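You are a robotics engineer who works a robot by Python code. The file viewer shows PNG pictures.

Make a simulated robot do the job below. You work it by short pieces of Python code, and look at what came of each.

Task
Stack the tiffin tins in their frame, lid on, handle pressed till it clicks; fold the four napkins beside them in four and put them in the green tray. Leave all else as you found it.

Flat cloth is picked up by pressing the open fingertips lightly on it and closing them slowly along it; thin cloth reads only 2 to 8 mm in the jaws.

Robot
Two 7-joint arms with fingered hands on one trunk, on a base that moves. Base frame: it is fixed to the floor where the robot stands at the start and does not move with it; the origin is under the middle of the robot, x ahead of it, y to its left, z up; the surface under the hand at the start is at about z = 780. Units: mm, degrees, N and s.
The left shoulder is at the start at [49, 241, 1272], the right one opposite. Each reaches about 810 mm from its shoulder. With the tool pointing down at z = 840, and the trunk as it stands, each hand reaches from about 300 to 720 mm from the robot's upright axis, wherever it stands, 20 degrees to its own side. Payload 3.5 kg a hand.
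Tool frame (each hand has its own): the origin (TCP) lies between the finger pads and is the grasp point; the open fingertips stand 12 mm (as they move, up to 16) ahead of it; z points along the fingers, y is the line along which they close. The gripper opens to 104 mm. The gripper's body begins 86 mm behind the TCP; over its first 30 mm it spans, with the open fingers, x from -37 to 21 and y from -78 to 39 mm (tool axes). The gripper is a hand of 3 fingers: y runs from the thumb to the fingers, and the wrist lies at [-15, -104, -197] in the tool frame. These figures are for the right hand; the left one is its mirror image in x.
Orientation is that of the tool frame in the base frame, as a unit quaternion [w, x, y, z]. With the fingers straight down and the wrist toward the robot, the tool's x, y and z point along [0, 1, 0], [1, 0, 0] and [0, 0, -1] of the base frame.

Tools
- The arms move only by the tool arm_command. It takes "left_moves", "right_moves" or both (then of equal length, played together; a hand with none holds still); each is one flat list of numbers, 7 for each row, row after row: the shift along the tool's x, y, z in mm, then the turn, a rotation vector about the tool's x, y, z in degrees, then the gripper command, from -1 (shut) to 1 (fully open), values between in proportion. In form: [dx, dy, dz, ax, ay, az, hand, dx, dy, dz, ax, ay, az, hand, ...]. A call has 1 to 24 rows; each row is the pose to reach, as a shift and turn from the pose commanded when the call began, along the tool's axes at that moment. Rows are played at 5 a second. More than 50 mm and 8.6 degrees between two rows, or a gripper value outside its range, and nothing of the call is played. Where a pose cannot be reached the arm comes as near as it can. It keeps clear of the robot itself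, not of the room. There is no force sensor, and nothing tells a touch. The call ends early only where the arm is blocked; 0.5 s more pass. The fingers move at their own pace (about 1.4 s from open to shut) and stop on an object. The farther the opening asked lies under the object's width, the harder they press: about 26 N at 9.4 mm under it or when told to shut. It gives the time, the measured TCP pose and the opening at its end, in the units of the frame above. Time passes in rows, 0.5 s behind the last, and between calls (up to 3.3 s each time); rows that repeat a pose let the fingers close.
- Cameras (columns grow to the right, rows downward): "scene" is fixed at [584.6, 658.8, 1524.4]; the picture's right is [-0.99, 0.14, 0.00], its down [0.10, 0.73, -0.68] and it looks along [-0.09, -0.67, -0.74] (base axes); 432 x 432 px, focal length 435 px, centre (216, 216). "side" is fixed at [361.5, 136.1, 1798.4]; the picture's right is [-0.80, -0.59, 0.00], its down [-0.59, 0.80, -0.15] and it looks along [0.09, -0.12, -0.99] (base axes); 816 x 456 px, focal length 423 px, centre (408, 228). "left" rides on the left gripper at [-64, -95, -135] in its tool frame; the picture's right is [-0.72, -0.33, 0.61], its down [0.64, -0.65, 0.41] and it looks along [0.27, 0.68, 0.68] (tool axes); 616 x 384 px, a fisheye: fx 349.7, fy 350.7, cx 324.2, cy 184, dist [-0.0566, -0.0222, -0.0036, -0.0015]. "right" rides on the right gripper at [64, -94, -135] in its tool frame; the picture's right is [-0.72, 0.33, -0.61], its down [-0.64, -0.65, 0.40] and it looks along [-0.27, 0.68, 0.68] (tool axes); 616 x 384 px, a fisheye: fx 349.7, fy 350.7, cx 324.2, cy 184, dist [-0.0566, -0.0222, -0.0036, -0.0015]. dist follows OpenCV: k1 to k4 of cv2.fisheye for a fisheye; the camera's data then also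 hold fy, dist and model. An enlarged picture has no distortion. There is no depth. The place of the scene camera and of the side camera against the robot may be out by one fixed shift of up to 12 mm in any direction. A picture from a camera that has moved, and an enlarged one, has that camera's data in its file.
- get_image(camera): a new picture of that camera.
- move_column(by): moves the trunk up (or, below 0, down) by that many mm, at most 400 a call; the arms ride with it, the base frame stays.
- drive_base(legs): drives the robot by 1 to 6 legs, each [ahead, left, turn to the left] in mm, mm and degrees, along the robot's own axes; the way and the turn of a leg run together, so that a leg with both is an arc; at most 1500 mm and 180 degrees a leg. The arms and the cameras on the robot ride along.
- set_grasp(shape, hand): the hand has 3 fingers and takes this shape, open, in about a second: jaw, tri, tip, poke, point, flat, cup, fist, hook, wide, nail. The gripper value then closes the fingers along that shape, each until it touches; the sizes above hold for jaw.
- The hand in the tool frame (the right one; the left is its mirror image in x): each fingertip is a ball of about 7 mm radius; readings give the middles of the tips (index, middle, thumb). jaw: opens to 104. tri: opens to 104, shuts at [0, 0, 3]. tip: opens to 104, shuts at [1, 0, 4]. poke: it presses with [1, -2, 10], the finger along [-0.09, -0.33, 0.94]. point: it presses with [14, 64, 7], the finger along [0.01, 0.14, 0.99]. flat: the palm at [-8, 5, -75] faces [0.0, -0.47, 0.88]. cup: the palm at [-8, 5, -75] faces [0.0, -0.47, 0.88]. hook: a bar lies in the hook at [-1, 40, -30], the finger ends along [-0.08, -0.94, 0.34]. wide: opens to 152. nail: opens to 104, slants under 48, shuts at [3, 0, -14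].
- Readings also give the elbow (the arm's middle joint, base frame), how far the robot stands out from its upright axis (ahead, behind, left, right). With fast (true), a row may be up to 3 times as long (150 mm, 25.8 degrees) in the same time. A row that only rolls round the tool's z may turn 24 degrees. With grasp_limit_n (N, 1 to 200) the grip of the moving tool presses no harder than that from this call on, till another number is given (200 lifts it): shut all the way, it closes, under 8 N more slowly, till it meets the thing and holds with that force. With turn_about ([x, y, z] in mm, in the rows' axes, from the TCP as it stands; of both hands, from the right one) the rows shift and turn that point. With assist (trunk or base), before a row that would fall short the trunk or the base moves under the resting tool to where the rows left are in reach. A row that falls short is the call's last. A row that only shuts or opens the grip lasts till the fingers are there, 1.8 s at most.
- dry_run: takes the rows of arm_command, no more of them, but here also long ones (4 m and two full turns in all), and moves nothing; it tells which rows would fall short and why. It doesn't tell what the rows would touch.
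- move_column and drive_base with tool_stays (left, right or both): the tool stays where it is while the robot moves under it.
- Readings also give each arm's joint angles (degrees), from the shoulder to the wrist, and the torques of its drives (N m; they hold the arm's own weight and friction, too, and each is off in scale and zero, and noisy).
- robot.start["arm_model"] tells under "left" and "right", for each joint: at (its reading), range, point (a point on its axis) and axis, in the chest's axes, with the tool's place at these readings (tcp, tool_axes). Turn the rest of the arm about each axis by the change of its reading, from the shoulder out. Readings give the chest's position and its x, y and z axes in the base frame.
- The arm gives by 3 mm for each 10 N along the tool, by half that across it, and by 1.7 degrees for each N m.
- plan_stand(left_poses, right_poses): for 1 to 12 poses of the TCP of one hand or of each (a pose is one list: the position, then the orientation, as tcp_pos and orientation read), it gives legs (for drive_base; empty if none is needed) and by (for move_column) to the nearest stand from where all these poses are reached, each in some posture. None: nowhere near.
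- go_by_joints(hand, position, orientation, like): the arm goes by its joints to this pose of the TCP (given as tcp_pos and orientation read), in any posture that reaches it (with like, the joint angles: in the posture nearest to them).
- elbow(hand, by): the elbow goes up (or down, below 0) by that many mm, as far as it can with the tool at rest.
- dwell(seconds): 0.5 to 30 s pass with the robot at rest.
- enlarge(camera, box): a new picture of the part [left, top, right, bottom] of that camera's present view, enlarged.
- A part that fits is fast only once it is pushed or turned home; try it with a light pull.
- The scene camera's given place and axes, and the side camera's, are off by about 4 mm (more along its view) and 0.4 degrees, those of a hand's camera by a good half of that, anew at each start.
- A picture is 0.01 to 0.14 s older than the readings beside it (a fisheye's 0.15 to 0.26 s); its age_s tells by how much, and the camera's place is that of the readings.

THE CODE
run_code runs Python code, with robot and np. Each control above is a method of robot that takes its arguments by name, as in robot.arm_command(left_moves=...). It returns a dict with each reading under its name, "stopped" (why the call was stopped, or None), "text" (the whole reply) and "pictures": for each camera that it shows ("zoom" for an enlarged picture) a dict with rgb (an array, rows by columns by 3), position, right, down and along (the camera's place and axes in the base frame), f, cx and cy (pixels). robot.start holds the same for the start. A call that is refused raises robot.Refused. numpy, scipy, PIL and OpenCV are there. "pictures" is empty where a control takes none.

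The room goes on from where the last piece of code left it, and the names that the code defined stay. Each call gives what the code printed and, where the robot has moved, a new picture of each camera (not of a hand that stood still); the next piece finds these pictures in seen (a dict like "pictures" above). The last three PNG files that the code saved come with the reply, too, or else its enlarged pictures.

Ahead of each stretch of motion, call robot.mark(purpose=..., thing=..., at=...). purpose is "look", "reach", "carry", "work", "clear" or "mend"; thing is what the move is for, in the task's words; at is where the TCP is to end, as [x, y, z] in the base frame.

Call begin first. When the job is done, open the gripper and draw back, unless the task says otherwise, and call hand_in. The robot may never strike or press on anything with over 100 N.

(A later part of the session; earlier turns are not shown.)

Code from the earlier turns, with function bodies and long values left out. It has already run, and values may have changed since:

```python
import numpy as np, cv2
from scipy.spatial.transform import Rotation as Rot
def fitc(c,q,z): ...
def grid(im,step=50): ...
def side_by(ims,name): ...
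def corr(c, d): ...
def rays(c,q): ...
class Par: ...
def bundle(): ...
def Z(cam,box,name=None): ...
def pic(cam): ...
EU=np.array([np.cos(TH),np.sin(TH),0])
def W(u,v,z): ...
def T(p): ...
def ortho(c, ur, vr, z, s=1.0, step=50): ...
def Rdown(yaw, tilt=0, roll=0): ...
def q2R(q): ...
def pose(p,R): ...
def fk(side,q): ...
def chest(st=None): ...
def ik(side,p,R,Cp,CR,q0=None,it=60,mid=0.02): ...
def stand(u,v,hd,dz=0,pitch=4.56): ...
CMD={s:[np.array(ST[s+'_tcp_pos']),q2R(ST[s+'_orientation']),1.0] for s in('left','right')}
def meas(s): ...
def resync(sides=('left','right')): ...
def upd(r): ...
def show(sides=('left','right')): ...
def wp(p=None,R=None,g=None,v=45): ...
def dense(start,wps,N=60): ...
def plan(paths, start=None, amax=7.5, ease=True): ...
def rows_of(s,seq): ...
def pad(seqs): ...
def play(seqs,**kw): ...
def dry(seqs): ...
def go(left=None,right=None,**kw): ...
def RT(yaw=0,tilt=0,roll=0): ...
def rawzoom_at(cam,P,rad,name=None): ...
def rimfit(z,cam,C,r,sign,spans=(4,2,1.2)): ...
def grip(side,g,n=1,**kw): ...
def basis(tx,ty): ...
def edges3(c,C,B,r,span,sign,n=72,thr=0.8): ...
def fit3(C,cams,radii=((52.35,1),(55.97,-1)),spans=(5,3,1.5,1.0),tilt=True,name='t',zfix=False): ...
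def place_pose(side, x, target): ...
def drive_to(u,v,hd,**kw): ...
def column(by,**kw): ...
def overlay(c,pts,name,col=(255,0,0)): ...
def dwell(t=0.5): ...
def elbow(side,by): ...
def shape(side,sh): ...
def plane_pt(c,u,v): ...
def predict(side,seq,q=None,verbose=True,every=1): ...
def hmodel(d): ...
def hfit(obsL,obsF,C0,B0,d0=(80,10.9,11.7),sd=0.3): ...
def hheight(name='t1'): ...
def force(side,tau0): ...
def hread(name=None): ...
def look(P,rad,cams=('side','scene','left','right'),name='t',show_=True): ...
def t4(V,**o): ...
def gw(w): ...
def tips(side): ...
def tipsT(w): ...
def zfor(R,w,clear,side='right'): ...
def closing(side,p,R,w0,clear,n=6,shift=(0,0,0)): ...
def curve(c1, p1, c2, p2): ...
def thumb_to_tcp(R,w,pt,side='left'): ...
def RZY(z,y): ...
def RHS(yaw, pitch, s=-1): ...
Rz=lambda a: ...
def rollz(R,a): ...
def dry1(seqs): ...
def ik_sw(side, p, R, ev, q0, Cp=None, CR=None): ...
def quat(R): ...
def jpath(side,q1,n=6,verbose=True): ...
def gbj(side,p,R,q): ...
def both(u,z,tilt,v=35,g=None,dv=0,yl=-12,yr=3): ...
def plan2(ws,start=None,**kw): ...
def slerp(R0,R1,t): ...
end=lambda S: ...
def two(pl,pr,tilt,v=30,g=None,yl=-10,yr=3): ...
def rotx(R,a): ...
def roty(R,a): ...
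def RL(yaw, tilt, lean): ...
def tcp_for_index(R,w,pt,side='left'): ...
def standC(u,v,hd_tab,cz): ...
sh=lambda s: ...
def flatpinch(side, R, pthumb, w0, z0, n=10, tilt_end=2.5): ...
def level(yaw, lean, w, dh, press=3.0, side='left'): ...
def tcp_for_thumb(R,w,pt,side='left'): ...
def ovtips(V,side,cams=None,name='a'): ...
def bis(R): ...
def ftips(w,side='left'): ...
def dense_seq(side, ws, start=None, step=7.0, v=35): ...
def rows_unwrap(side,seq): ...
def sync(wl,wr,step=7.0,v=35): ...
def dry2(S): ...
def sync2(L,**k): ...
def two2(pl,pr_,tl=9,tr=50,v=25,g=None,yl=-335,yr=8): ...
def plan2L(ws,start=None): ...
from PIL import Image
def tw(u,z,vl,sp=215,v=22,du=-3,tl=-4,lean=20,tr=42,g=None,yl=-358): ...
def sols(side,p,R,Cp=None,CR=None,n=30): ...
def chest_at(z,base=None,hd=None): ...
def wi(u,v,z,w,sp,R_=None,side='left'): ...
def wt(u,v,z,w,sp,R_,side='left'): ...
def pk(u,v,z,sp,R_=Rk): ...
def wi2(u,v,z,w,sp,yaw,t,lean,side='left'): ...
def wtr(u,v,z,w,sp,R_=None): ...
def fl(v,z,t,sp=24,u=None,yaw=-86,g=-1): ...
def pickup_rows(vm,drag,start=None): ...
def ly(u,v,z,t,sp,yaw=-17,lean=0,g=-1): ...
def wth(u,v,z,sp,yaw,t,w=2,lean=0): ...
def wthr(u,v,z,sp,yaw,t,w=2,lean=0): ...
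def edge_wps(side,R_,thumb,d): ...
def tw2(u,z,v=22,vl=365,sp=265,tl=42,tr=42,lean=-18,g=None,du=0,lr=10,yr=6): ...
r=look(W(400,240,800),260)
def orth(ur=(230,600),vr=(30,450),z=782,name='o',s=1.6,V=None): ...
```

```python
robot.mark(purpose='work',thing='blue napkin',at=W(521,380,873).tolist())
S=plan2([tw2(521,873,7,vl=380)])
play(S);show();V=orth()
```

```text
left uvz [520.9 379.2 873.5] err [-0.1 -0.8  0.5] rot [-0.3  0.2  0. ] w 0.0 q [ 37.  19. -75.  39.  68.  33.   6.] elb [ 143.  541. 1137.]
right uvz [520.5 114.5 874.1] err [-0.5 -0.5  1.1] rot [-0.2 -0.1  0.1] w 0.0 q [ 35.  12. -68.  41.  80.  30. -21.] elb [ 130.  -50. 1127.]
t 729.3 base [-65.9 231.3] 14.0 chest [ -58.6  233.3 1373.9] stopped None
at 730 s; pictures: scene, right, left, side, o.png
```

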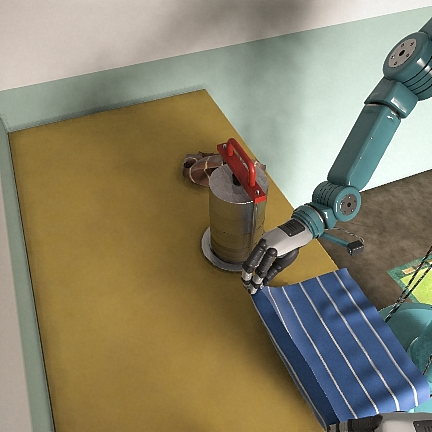

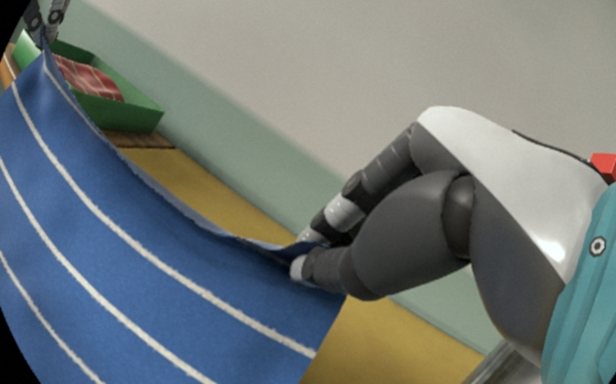

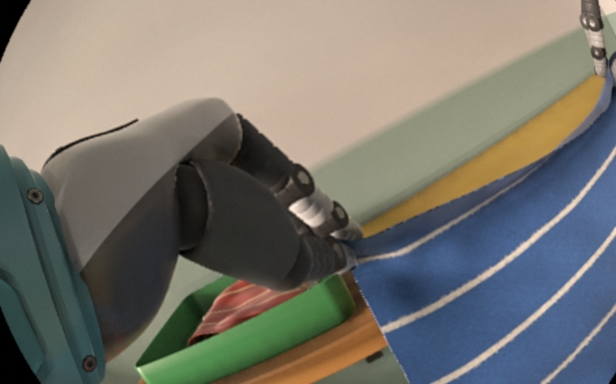

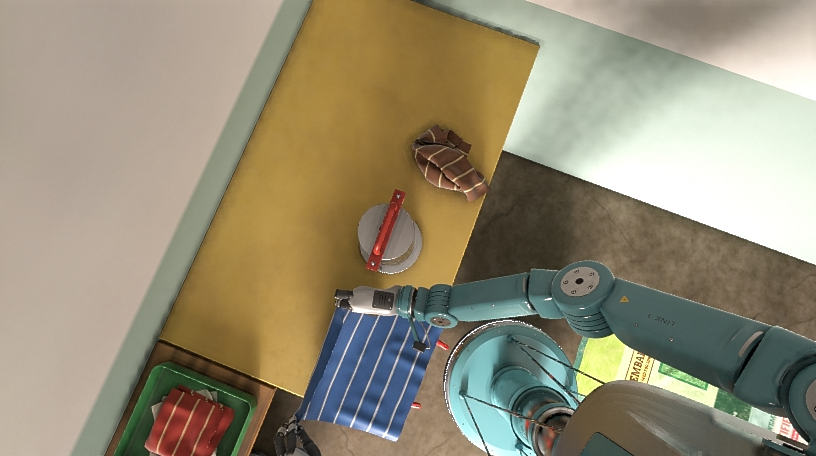

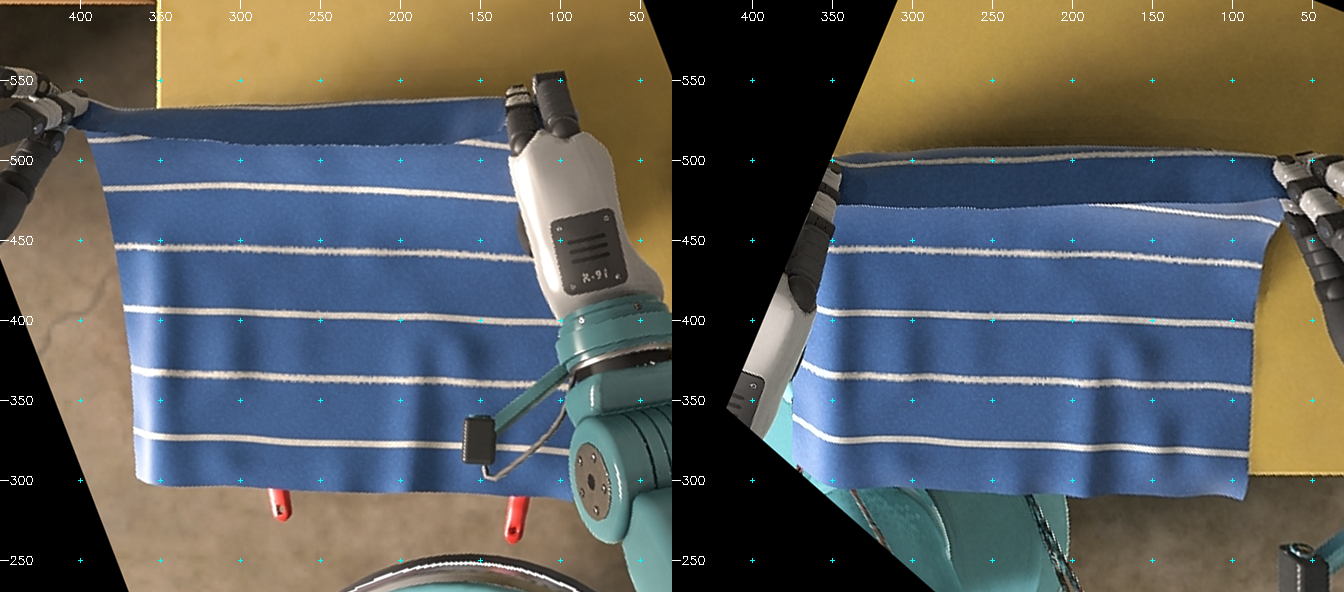

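```python
robot.mark(purpose='work',thing='blue napkin',at=W(342,378,806).tolist())
S=plan2([tw2(470,876,22,vl=379,du=-2),tw2(410,857,22,vl=378,du=-6),tw2(366,828,18,vl=378,du=-9),tw2(342,806,12,vl=378,du=-10)])
o=predict('right',S['right'],every=4);o=predict('left',S['left'],every=4)
if dry2(S):
    play(S);show();V=orth()
```

```text
r 0 [509. 115. 875.] e 0.0 mg 38 elb [ 117.  -61. 1122.] wr [309.  44. 947.] frame 83 [ 32.  15. -66.  47.  83.  30. -26.]
r 4 [428. 113. 867.] e 0.0 mg 46 elb [  53. -102. 1102.] wr [228.  43. 939.] frame 110 [ 19.  23. -61.  68.  90.  34. -42.]
r 8 [364. 113. 833.] e 0.0 mg 47 elb [  21. -106. 1094.] wr [165.  43. 906.] frame 144 [ 13.  24. -65.  68.  84.  41. -37.]
r 12 [332. 113. 806.] e 0.0 mg 45 elb [  11.  -97. 1089.] wr [132.  43. 878.] frame 163 [ 11.  22. -68.  62.  79.  47. -31.]
l 0 [509. 380. 875.] e 0.0 mg 43 elb [ 132.  556. 1134.] wr [318. 476. 941.] frame 367 [ 35.  22. -72.  45.  70.  32.   0.]
l 4 [432. 378. 867.] e 0.0 mg 53 elb [  71.  598. 1118.] wr [241. 474. 933.] frame 366 [ 21.  30. -65.  65.  77.  33. -17.]
l 8 [373. 378. 833.] e 0.0 mg 53 elb [  42.  598. 1108.] wr [182. 474. 899.] frame 377 [ 15.  30. -68.  65.  74.  41. -16.]
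l 12 [342. 378. 806.] e 0.0 mg 50 elb [  32.  585. 1100.] wr [151. 474. 872.] frame 386 [ 13.  27. -71.  58.  71.  46. -11.]
13 every row is in reach
left uvz [341.8 377.2 806.8] err [-0.2 -0.8  0.8] rot [-0.3  0.1  0.1] w 0.0 q [ 13.  27. -70.  58.  70.  46. -11.] elb [  32.  585. 1100.]
right uvz [331.5 112.1 806.9] err [-0.5 -0.9  0.9] rot [-0.2 -0.2  0.1] w 0.0 q [ 10.  22. -67.  62.  78.  46. -30.] elb [   7.  -96. 1088.]
t 733.0 base [-65.9 231.3] 14.0 chest [ -58.7  233.3 1374.4] stopped None
at 733 s; pictures: scene, right, left, side, o.png
```

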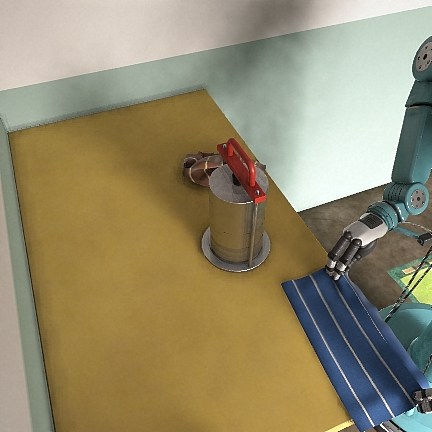

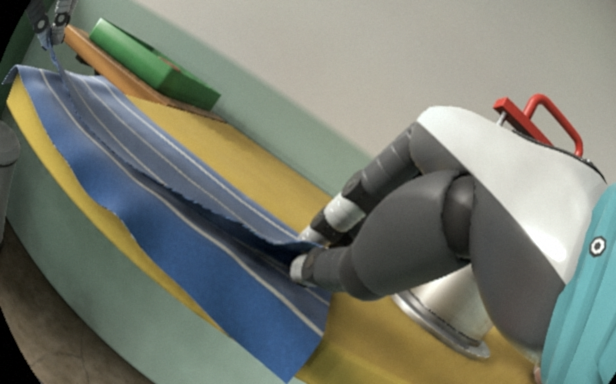

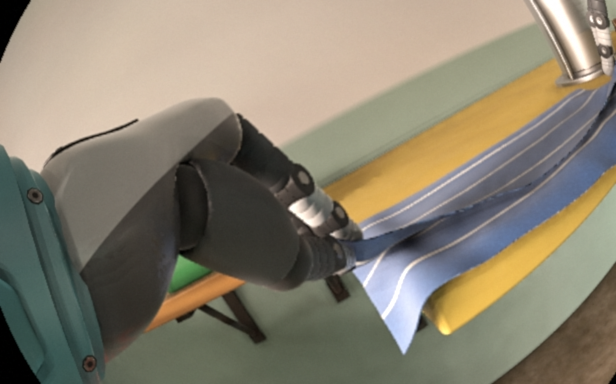

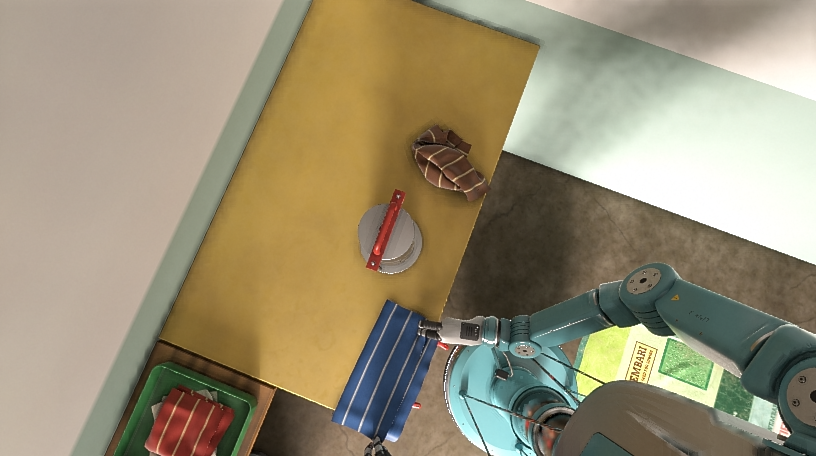

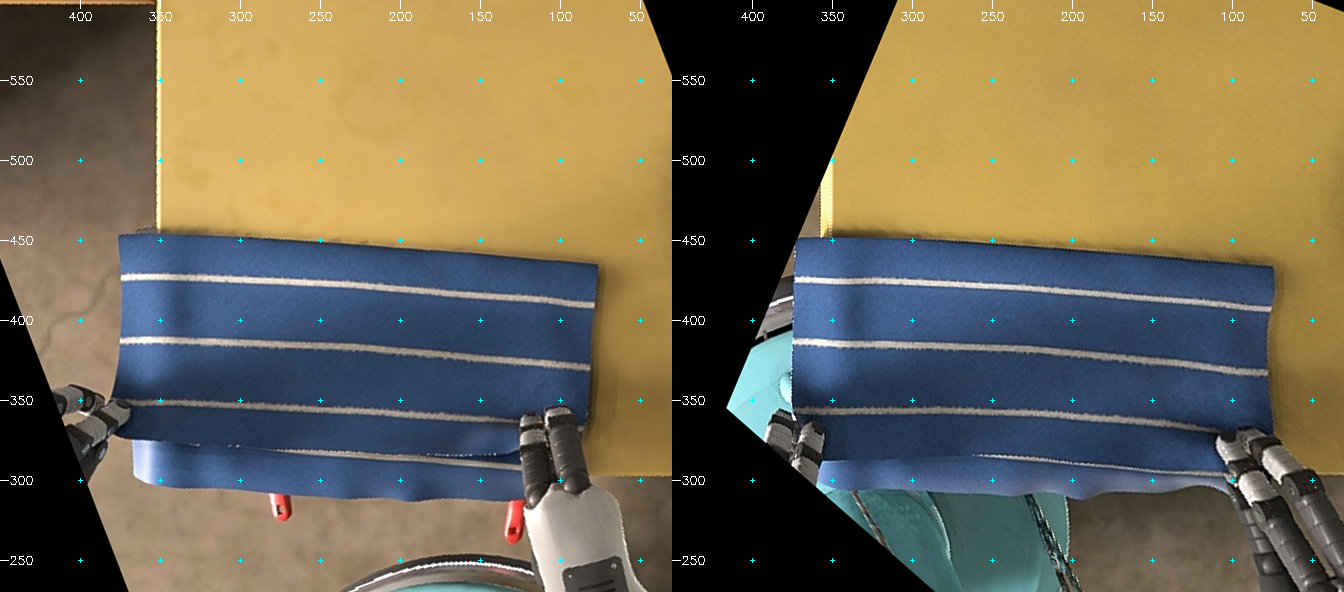

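```python
robot.mark(purpose='work',thing='blue napkin',at=W(334,378,804).tolist())
S=plan2([tw2(334,804,7,vl=378,du=-15)])
a=plan2([tw2(334,806,8,vl=378,du=-15,g=gw(20))],start={s:S[s][-1] for s in S})
for s in S: S[s]+=a[s]+[a[s][-1]]
play(S)
robot.mark(purpose='clear',thing='blue napkin',at=W(345,430,945).tolist())
l1,r1=tw2(299,826,18,vl=378,du=-15,g=gw(24))
S=plan({'left':[l1,wp(W(290,395,880),RL(-35,44,-10),gw(36),40),wp(W(345,430,945),RT(-84,46),gw(50),45)],
        'right':[r1,wp(W(262,85,890),RL(6,42,8),gw(30),40),wp(W(240,0,1025),RL(6,42,0),gw(30),45)]})
o=predict('right',S['right'],every=4);o=predict('left',S['left'],every=4)
if dry2(S):
    play(S);show();V=orth()
```

```text
r 0 [310. 113. 810.] e 0.0 mg 47 elb [  -5. -106. 1090.] wr [111.  43. 883.] frame 178 [  8.  24. -68.  66.  80.  48. -33.]
r 4 [267.  98. 867.] e 0.0 mg 53 elb [ -49. -158. 1111.] wr [ 67.  31. 940.] frame 201 [ -2.  35. -64.  91.  88.  48. -50.]
r 8 [251.  55. 944.] e 0.0 mg 30 elb [ -71. -214. 1154.] wr [  47.   -0. 1019.] frame 193 [ -8.  48. -59. 114.  99.  51. -65.]
r 12 [ 240.    0. 1025.] e 0.0 mg 11 elb [ -72. -267. 1221.] wr [  33.  -37. 1102.] frame 187 [-14.  64. -54. 133. 109.  59. -74.]
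l 0 [325. 378. 810.] e 0.0 mg 52 elb [  19.  595. 1101.] wr [134. 474. 876.] frame 393 [ 10.  29. -69.  63.  71.  47. -14.]
l 4 [291. 388. 863.] e 0.0 mg 62 elb [  14.  664. 1143.] wr [125. 522. 928.] frame 415 [ 11.  44. -73.  82.  65.  41. -15.]
l 8 [301. 409. 911.] e 0.0 mg 53 elb [  81.  697. 1205.] wr [210. 603. 975.] frame 431 [ 36.  54. -94.  79.  34.  46.  17.]
l 12 [345. 430. 945.] e 0.0 mg 41 elb [ 155.  652. 1219.] wr [ 338.  645. 1007.] frame 435 [  54.   42. -106.   50.   13.   74.   40.]
13 every row is in reach
left uvz [344.8 429.1 946. ] err [-0.2 -0.9  1. ] rot [-0.2 -0.1 -0.4] w 48.8 q [  53.   42. -104.   50.   11.   74.   40.] elb [ 153.  653. 1217.]
right uvz [ 240.    -0.8 1026. ] err [-0.  -0.8  1. ] rot [ 0.2  0.1 -0. ] w 29.6 q [-15.  64. -53. 133. 109.  59. -74.] elb [ -76. -267. 1221.]
t 737.7 base [-65.9 231.3] 14.0 chest [ -58.8  233.4 1374.3] stopped None
at 738 s; pictures: scene, right, left, side, o.png
```

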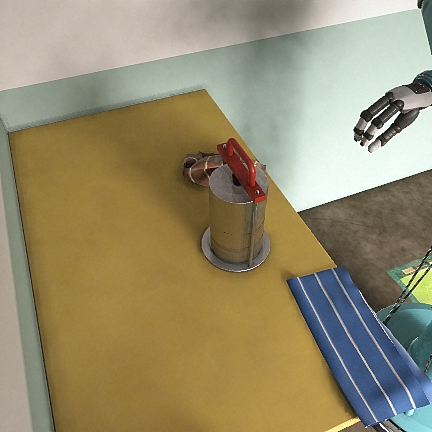

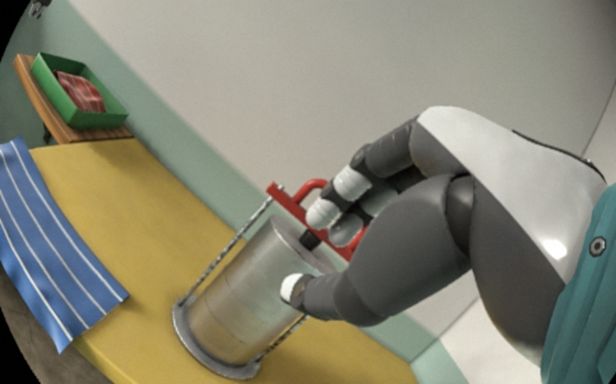

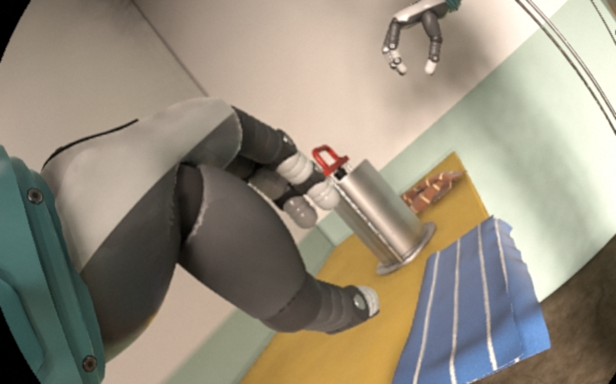

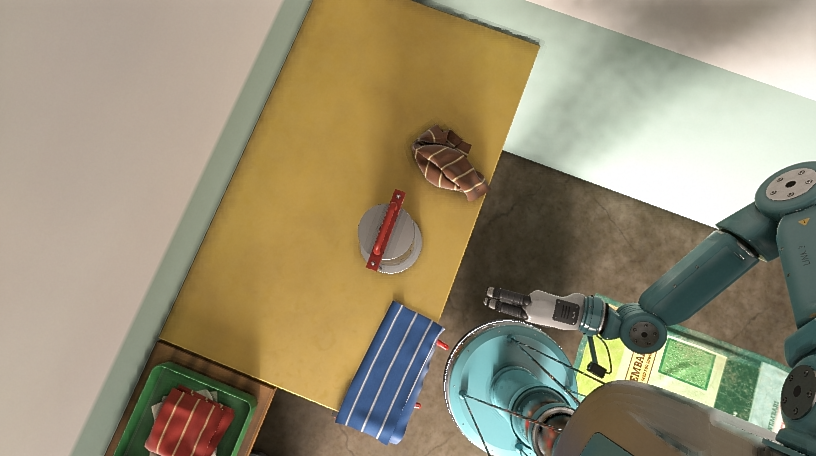

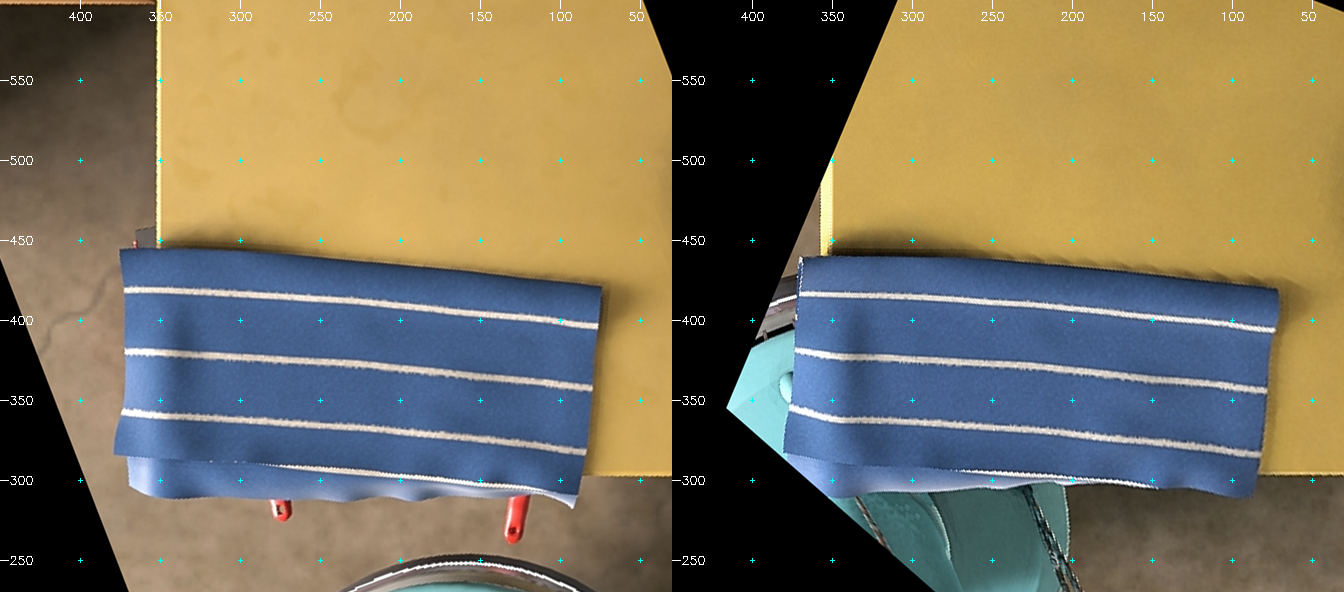

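```python
robot.mark(purpose='reach',thing='blue napkin',at=W(345,430,820).tolist())
column(-127);show()
V=look(W(375,365,780),110)
```

```text
left uvz [344.7 429.7 819.7] err [0. 0. 0.] rot [0. 0. 0.] w 48.8 q [ 42.  47. -75.  59. -11.  69.  50.] elb [ 131.  673. 1068.]
right uvz [239.7  -0.9 899.7] err [0. 0. 0.] rot [0. 0. 0.] w 29.6 q [-22.  62. -45. 135. 105.  57. -75.] elb [ -81. -264. 1095.]
t 739.8 base [-65.9 231.3] 14.0 chest [ -35.8  232.9 1247. ] stopped None
views ['side', 'scene', 'left', 'right']
at 740 s; pictures: scene, right, left, side, t_f.png, t_h.png
```

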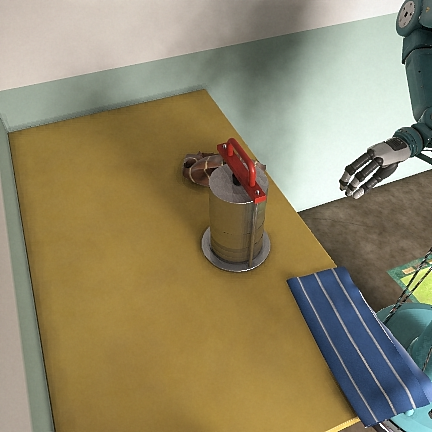

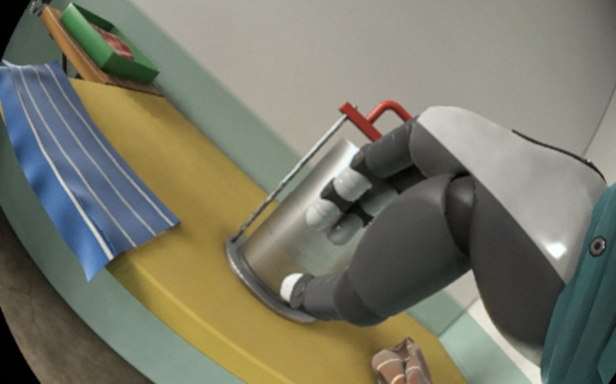

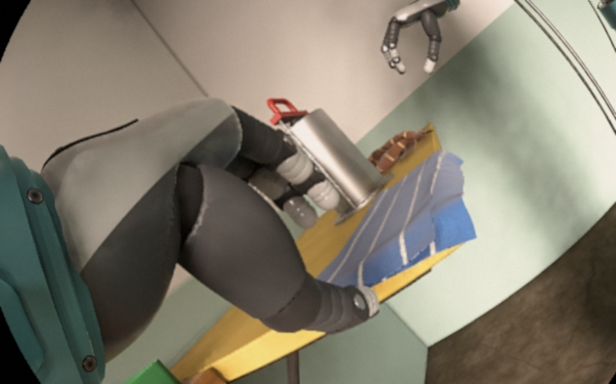

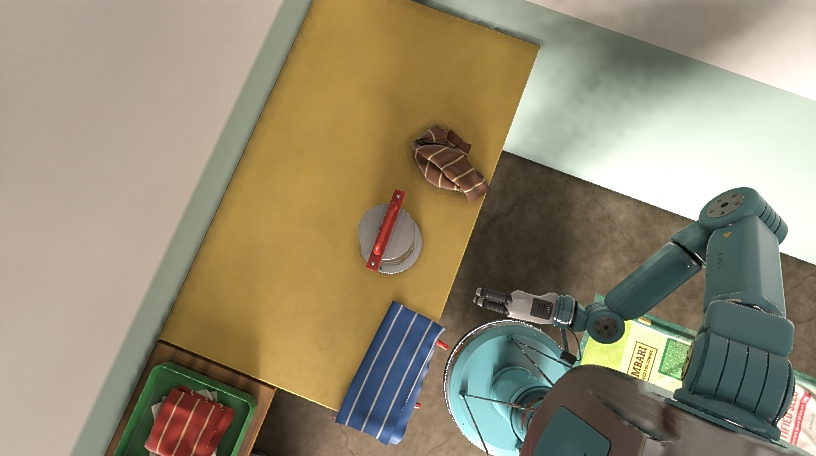

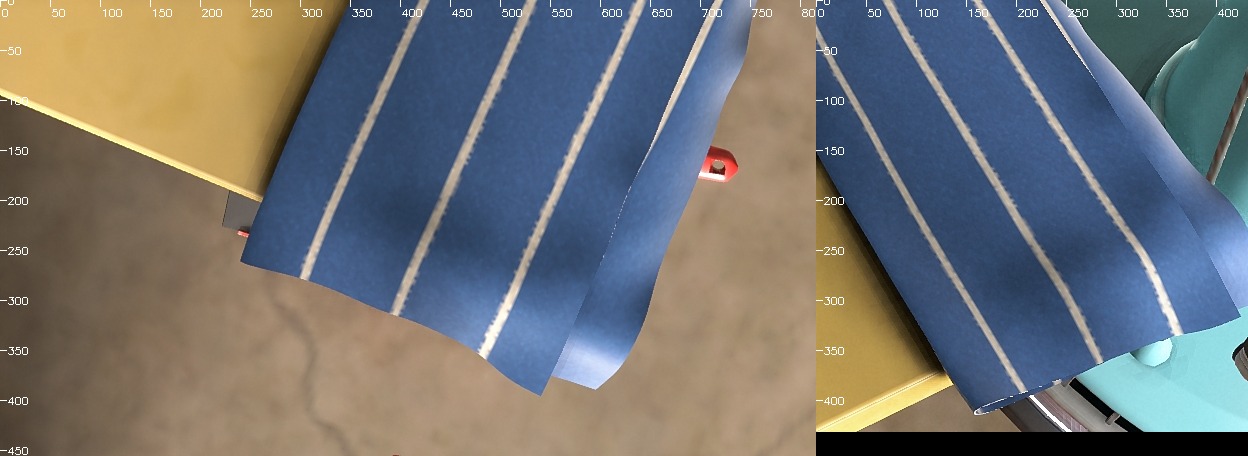

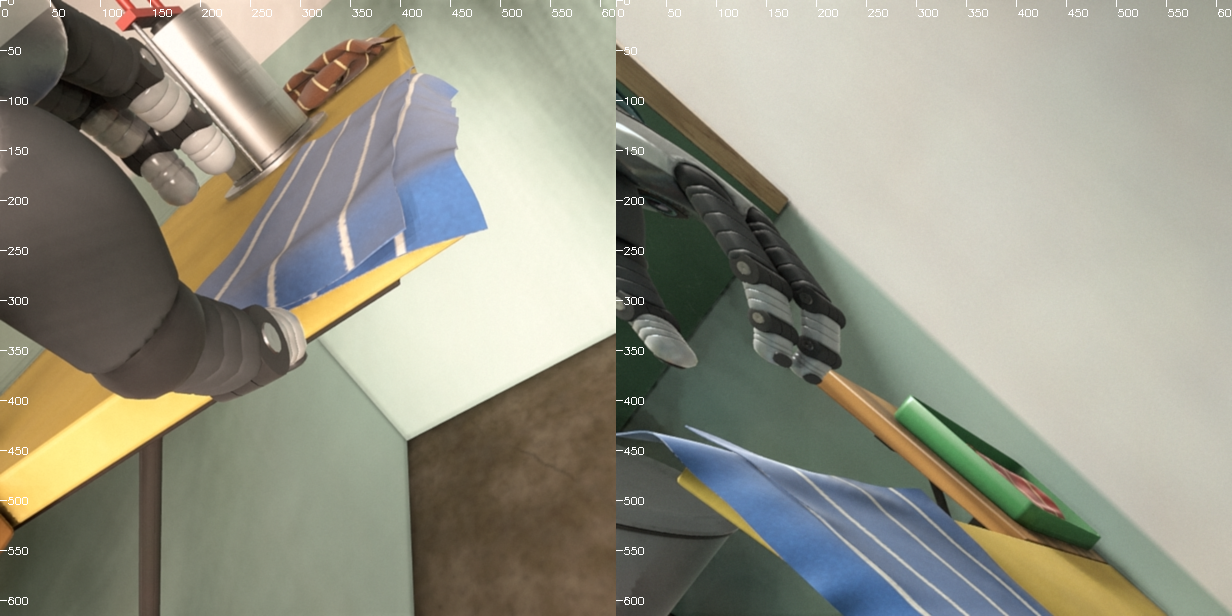

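```python
print('fold',t4(V,side=(241,262),scene=(159,411)))
print('s3',t4(V,side=(304,278),scene=(208,391)))
print('s2',t4(V,side=(394,314),scene=(283,362),left=(272,306)))
print('s1',t4(V,side=(482,356),scene=(361,334),left=(348,269)))
print('topcorner',t4(V,side=(542,395),scene=(424,316),left=(405,229)))
print('botcorner',t4(V,side=(596,389),left=(487,228)))
```

```text
fold (array([443.3, 371.5, 794.4]), array([0.4, 0.4]))
s3 (array([418.1, 371.2, 786. ]), array([0.1, 0.1]))
s2 (array([379.4, 372.8, 778.1]), array([1. , 0.4, 1.3]))
s1 (array([341.7, 376.1, 774.6]), array([0.6, 0.5, 0.4]))
topcorner (array([314.2, 380.6, 776.4]), array([0.6, 0.3, 0.6]))
botcorner (array([293.3, 376.9, 759.3]), array([0.7, 0.7]))
at 740 s; pictures: none, as the robot has not moved
```

```python
U2=370;R2f=RT(-86,50)
robot.mark(purpose='reach',thing='blue napkin',at=tcp_for_thumb(R2f,0,W(U2,360.3,778.5)).tolist())
S=plan({'left':[wt(U2-2,402,764,44,25,R2f),wt(U2,372,759,38,14,R2f),wt(U2,362,771,24,7,R2f)]})
for w,v_,z in[(14,361,775.5),(6,360.5,777.5),(0,360.3,778.5),(0,360.3,778.5)]:
    S['left'].append((tcp_for_thumb(R2f,w,W(U2,v_,z)),R2f,gw(w)))
o=predict('left',S['left'],every=4)
if dry2(S):
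    play(S,grasp_limit_n=12);show(('left',));print(tips('left').round(1))
    V=look(W(372,360,782),70,('side','scene','left'))
```

```text
l 0 [353. 421. 811.] e 0.0 mg 42 elb [ 142.  654. 1057.] wr [348. 638. 868.] frame 424 [ 42.  43. -75.  52. -11.  73.  49.]
l 4 [371. 359. 782.] e 0.0 mg 28 elb [ 174.  573. 1028.] wr [371. 578. 829.] frame 360 [ 44.  25. -76.  30. -11.  80.  46.]
l 8 [370. 356. 788.] e 0.0 mg 34 elb [ 170.  585. 1030.] wr [370. 575. 835.] frame 356 [ 44.  28. -76.  36. -11.  77.  47.]
l 10 [370. 357. 787.] e 0.0 mg 33 elb [ 171.  583. 1030.] wr [370. 576. 833.] frame 358 [ 44.  27. -76.  35. -11.  78.  47.]
11 every row is in reach
left uvz [370.9 357.4 787.1] err [ 0.7 -0.1  0.5] rot [-0.3 -0.3 -0. ] w 0.0 q [ 44.  27. -75.  34. -12.  78.  46.] elb [ 171.  581. 1029.]
t 742.4 base [-65.9 231.3] 14.0 chest [ -35.7  233.  1247. ] stopped None
[[365.4 348.8 788.3]
 [381.9 349.7 788.5]
 [370.4 362.2 775.4]]
views ['side', 'scene', 'left']
at 743 s; pictures: scene, left, side, t_f.png, t_h.png
```

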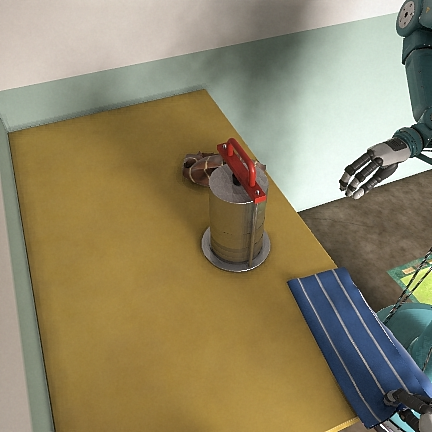

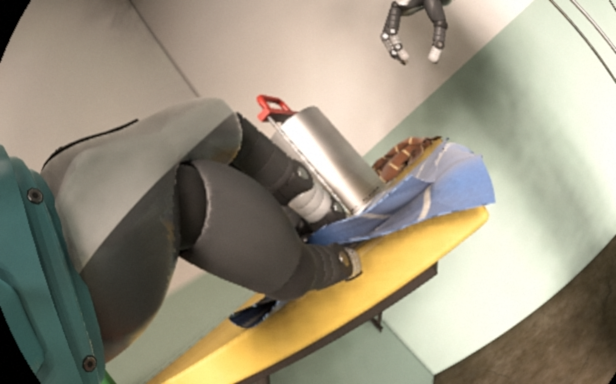

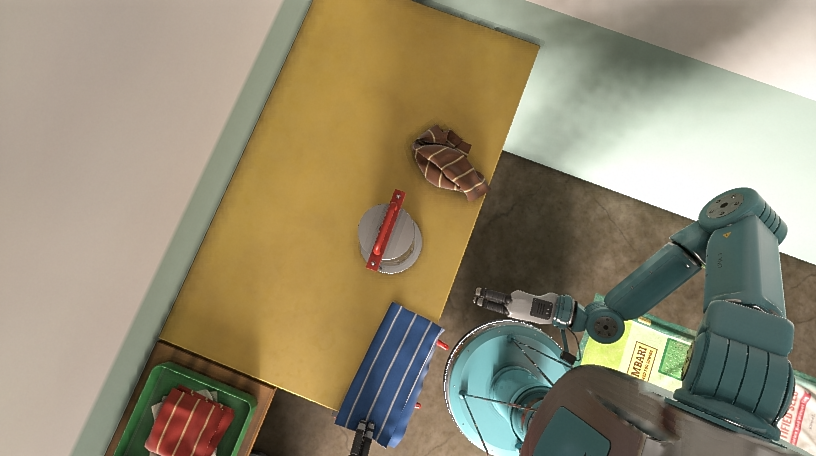

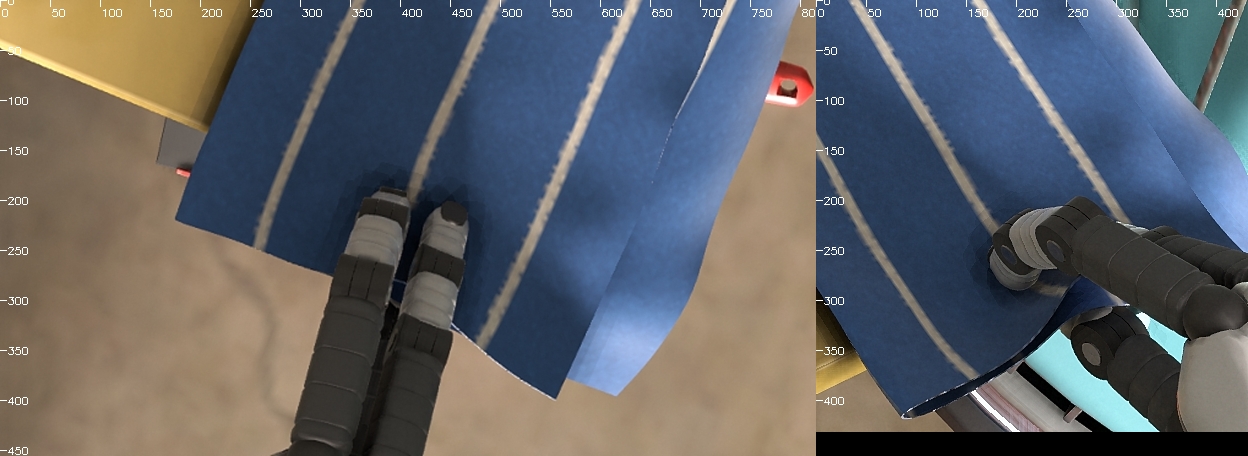

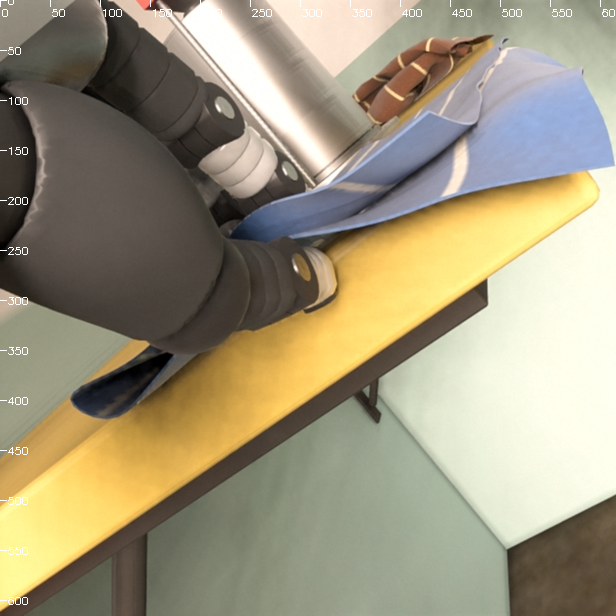

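```python
axn=Rot.from_euler('z',-5,degrees=True).apply(EU)
def fl2(v,z,t,sp=24,g=-1,du=0):
    R_=Rot.from_rotvec(np.radians(50-t)*axn).as_matrix()@R2f
    return wp(W(U2+(v-357)*0.085+du,v,z),R_,g,sp)
# check the sense of the turn
print(np.round(T(fl2(100,800,-20)['R'][:,2]),2),np.round(T(RT(-86,-20)[:,2]),2))
robot.mark(purpose='work',thing='blue napkin',at=W(349,107,803).tolist())
p,R_,g=CMD['left'];p1_=p+4*R_[:,1]
S={'left':[(p1_,R_,-1),(p1_,R_,-1)]}
S['left']+=plan({'left':[fl2(350,810,47,10)]},start={'left':S['left'][-1]})['left']
play(S);show(('left',));print(tips('left').round(1))
V=look(W(372,350,805),90,('side','scene','left'))
```

```text
[ 0.1  0.3 -0.9] [-0.   0.3 -0.9]
left uvz [369.6 349.3 809.1] err [ 0.2 -0.7 -0.9] rot [-0.2 -0.2  0.2] w 0.0 q [ 44.  36. -76.  54. -13.  65.  51.] elb [ 161.  623. 1045.]
t 744.7 base [-65.9 231.2] 14.0 chest [ -35.3  233.  1246.9] stopped None
[[363.6 344.3 807.7]
 [380.9 345.6 808.3]
 [370.  353.9 799.7]]
views ['side', 'scene', 'left']
at 745 s; pictures: scene, left, side, t_f.png, t_h.png
```

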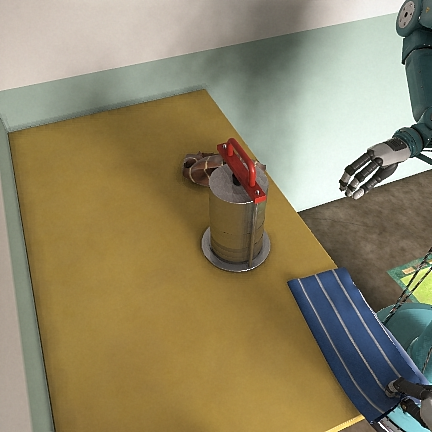

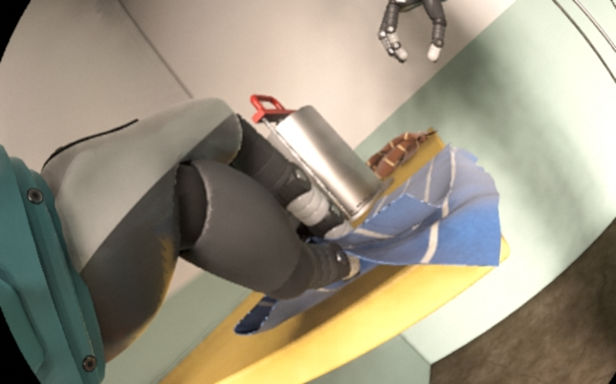

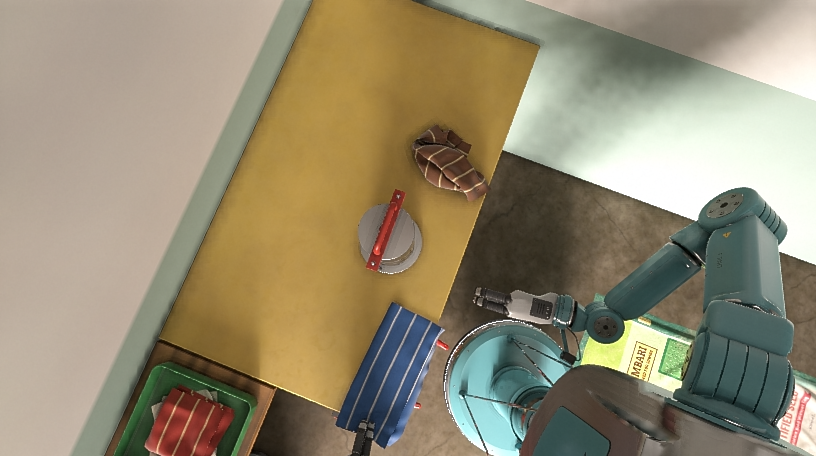

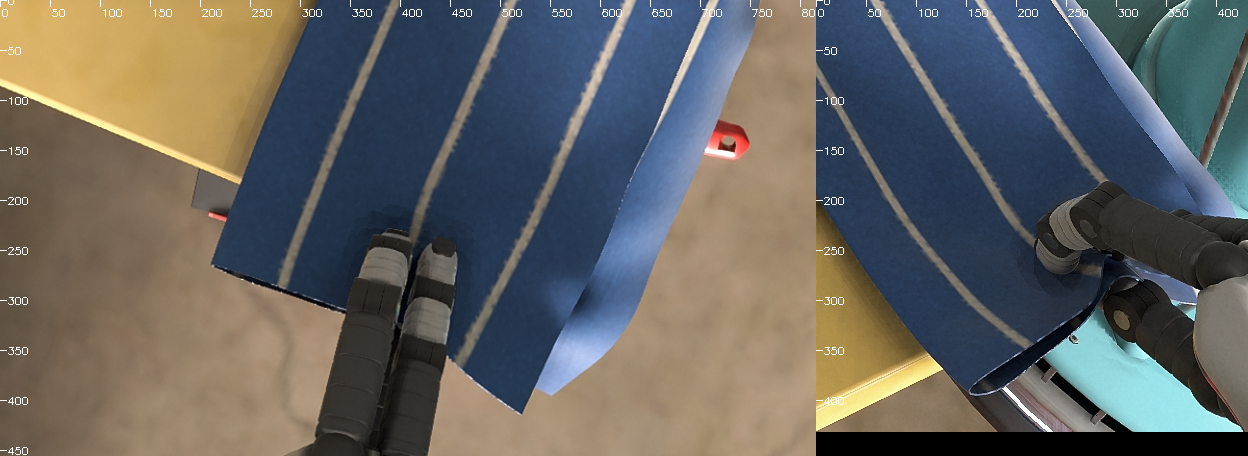

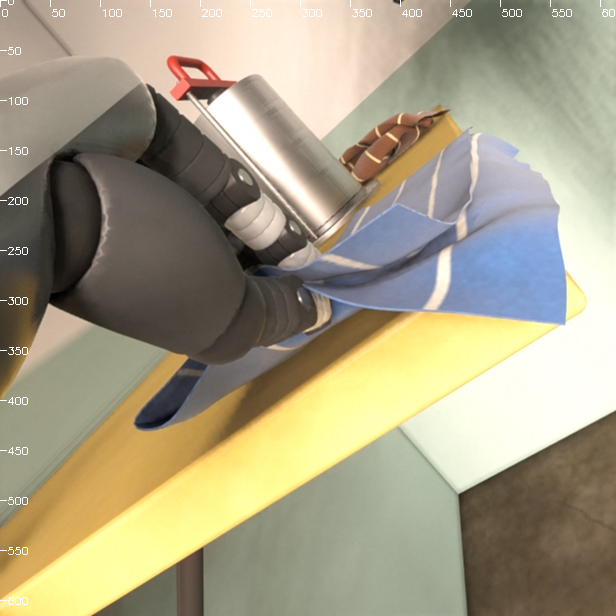

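```python
S=plan({'left':[fl2(326,842,40),fl2(284,874,28),fl2(230,887,16),fl2(172,870,4),fl2(132,834,-10,20),fl2(109,803,-20,12)]})
o=predict('left',S['left'],every=3)
if dry2(S):
    play(S);show(('left',));print(tips('left').round(1))
    V=orth((230,500),(20,300),s=2)
```

```text
l 0 [369. 342. 822.] e 0.0 mg 56 elb [ 160.  637. 1056.] wr [368. 556. 888.] frame 345 [ 46.  39. -77.  62. -15.  59.  54.]
l 3 [365. 292. 870.] e 0.0 mg 55 elb [ 188.  661. 1115.] wr [362. 483. 988.] frame 299 [ 62.  45. -92.  89. -28.  31.  76.]
l 6 [359. 225. 887.] e 0.0 mg 26 elb [ 263.  594. 1203.] wr [ 353.  378. 1050.] frame 240 [  90.   29. -121.   98.  -48.    9.  115.]
l 9 [353. 162. 864.] e 0.0 mg 5 elb [ 289.  443. 1273.] wr [ 344.  271. 1059.] frame 191 [ 105.   -1. -142.   91.  -44.   -1.  138.]
l 12 [350. 126. 827.] e 0.0 mg 1 elb [ 269.  357. 1253.] wr [ 336.  187. 1042.] frame 163 [ 102.  -19. -146.   75.  -63.   12.  167.]
l 15 [349. 109. 803.] e 0.0 mg 1 elb [ 263.  374. 1163.] wr [ 332.  141. 1024.] frame 149 [  82.  -13. -121.   62.  -96.   41.  171.]
16 every row is in reach
left uvz [350. 109. 803.] err [1.1 0.  0. ] rot [-0.2 -0.2  0. ] w 0.0 q [  60.   -8.  -85.   62. -128.   63.  160.] elb [ 228.  396. 1076.]
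t 750.0 base [-65.9 231.3] 14.0 chest [ -35.5  232.9 1247.3] stopped None
[[342.8 108.4 797.4]
 [361.1 109.4 800. ]
 [350.5 118.4 803.7]]
at 750 s; pictures: scene, left, side, o.png
```

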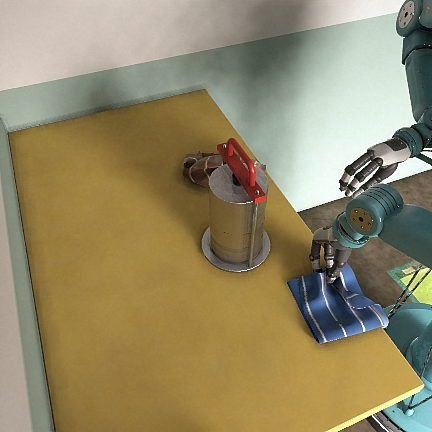

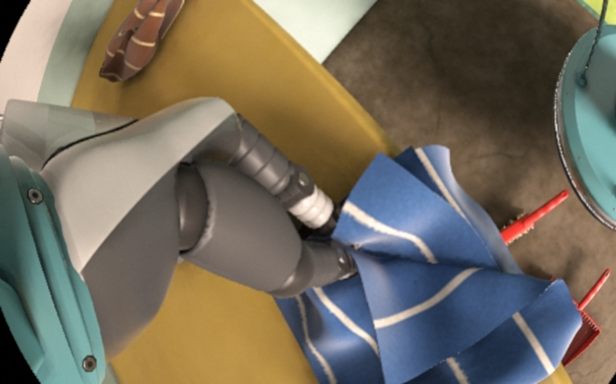

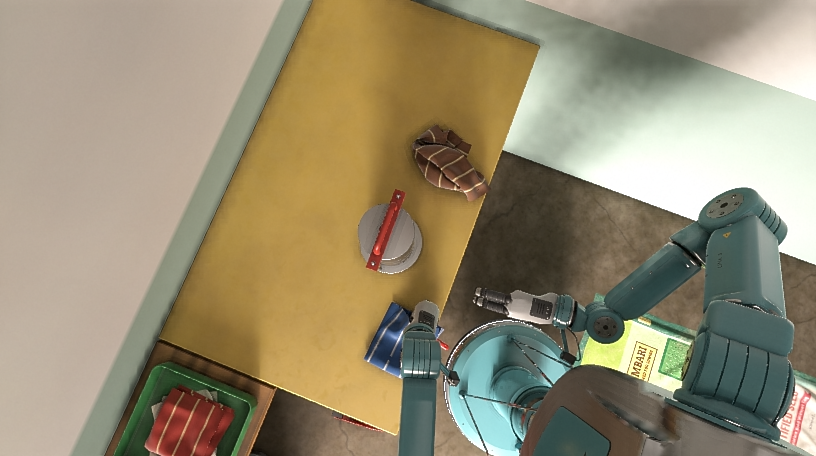

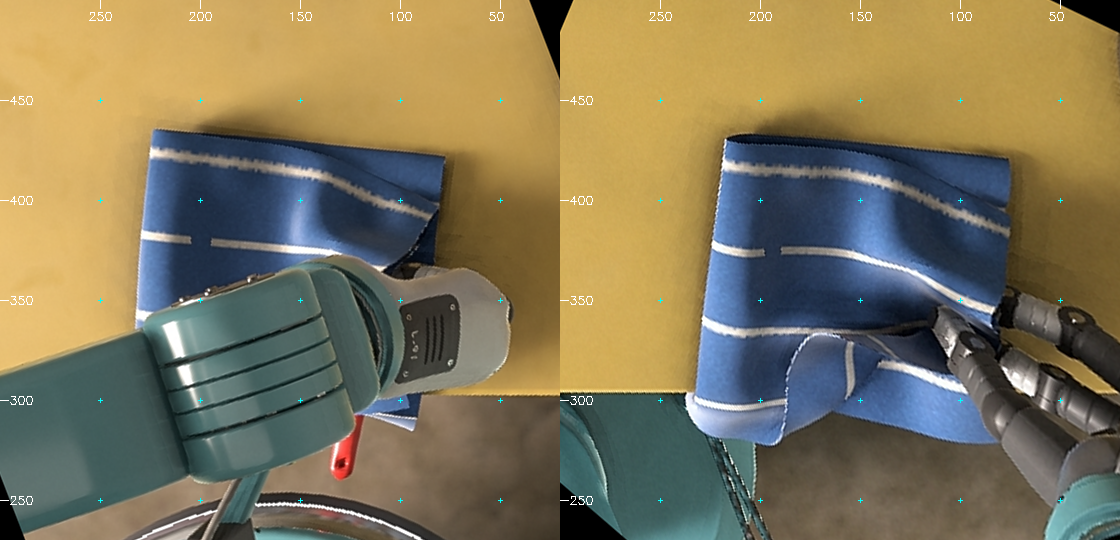

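```python
V=look(W(340,150,795),110)
```

```text
views ['side', 'scene', 'left', 'right']
at 750 s; pictures: t_f.png, t_h.png
```

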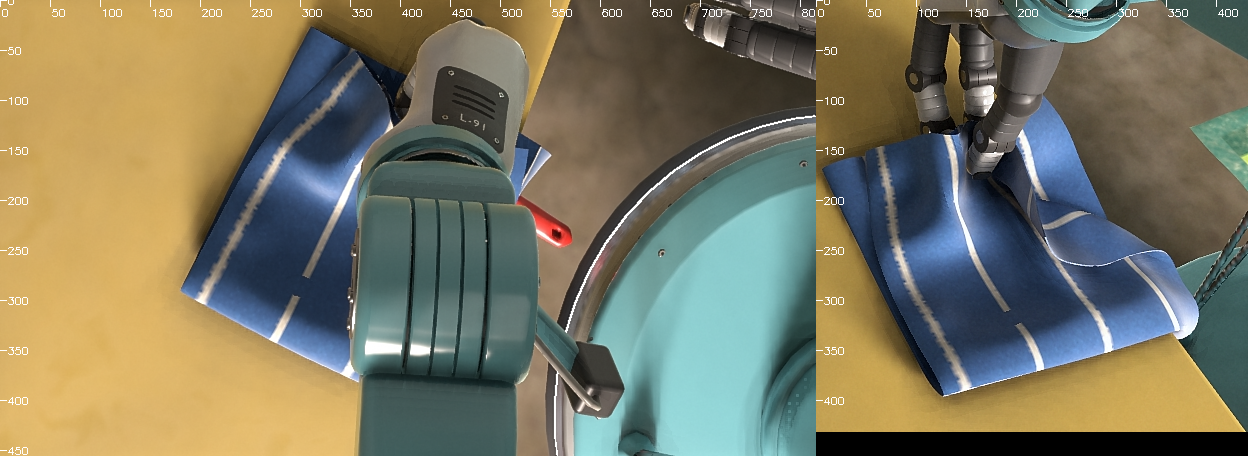

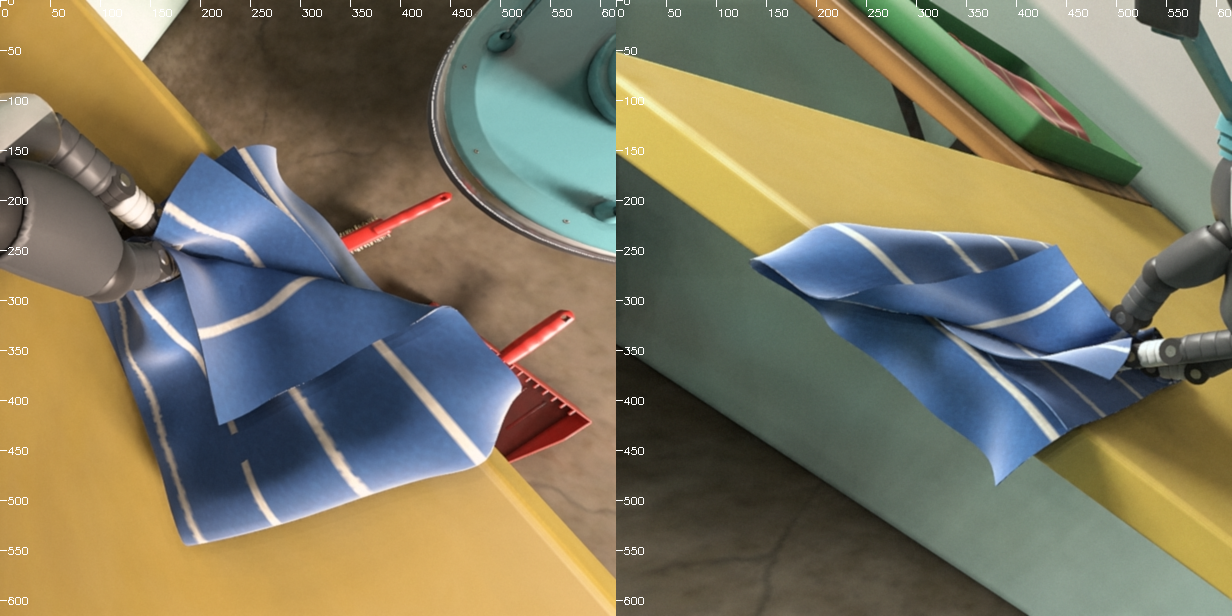

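```python
print('corner',t4(V,left=(220,424),right=(441,245)))
print('corner',t4(V,left=(220,424),right=(441,245),scene=(231,245)))
print('stripe7 end',t4(V,left=(199,333),right=(465,281)))
print('stripe7 root',t4(V,left=(310,279),right=(358,326)))
print('hem root',t4(V,left=(445,307),right=(200,297)))
print('inner corner',t4(V,left=(200,154),right=(497,378)))
print('bot corner',t4(V,left=(275,148),right=(379,485)))
print('2nd corner',t4(V,left=(232,148),right=(451,429)))
print('far top corner',t4(V,side=(360,52),scene=(50,149)))
print('far bot corner',t4(V,side=(314,28),scene=(7,169)))
```

```text
corner (array([356. , 180.3, 827. ]), array([0.8, 0.8]))
corner (array([357.7, 181.7, 825.3]), array([0.9, 1.8, 1.6]))
stripe7 end (array([343.7, 152. , 824.3]), array([0.6, 0.6]))
stripe7 root (array([305.1, 160.3, 787.9]), array([0.3, 0.3]))
hem root (array([275.2, 196.6, 775.6]), array([1.5, 1.5]))
inner corner (array([299.5,  93.9, 813.6]), array([1., 1.]))
bot corner (array([280.3,  96.5, 747.9]), array([0.1, 0.1]))
2nd corner (array([292.2,  91.6, 783.1]), array([0.1, 0.1]))
far top corner (array([394.4,  79.8, 790.4]), array([1.3, 1.3]))
far bot corner (array([420.2,  77.8, 783.2]), array([0.5, 0.5]))
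at 750 s; pictures: none, as the robot has not moved
```

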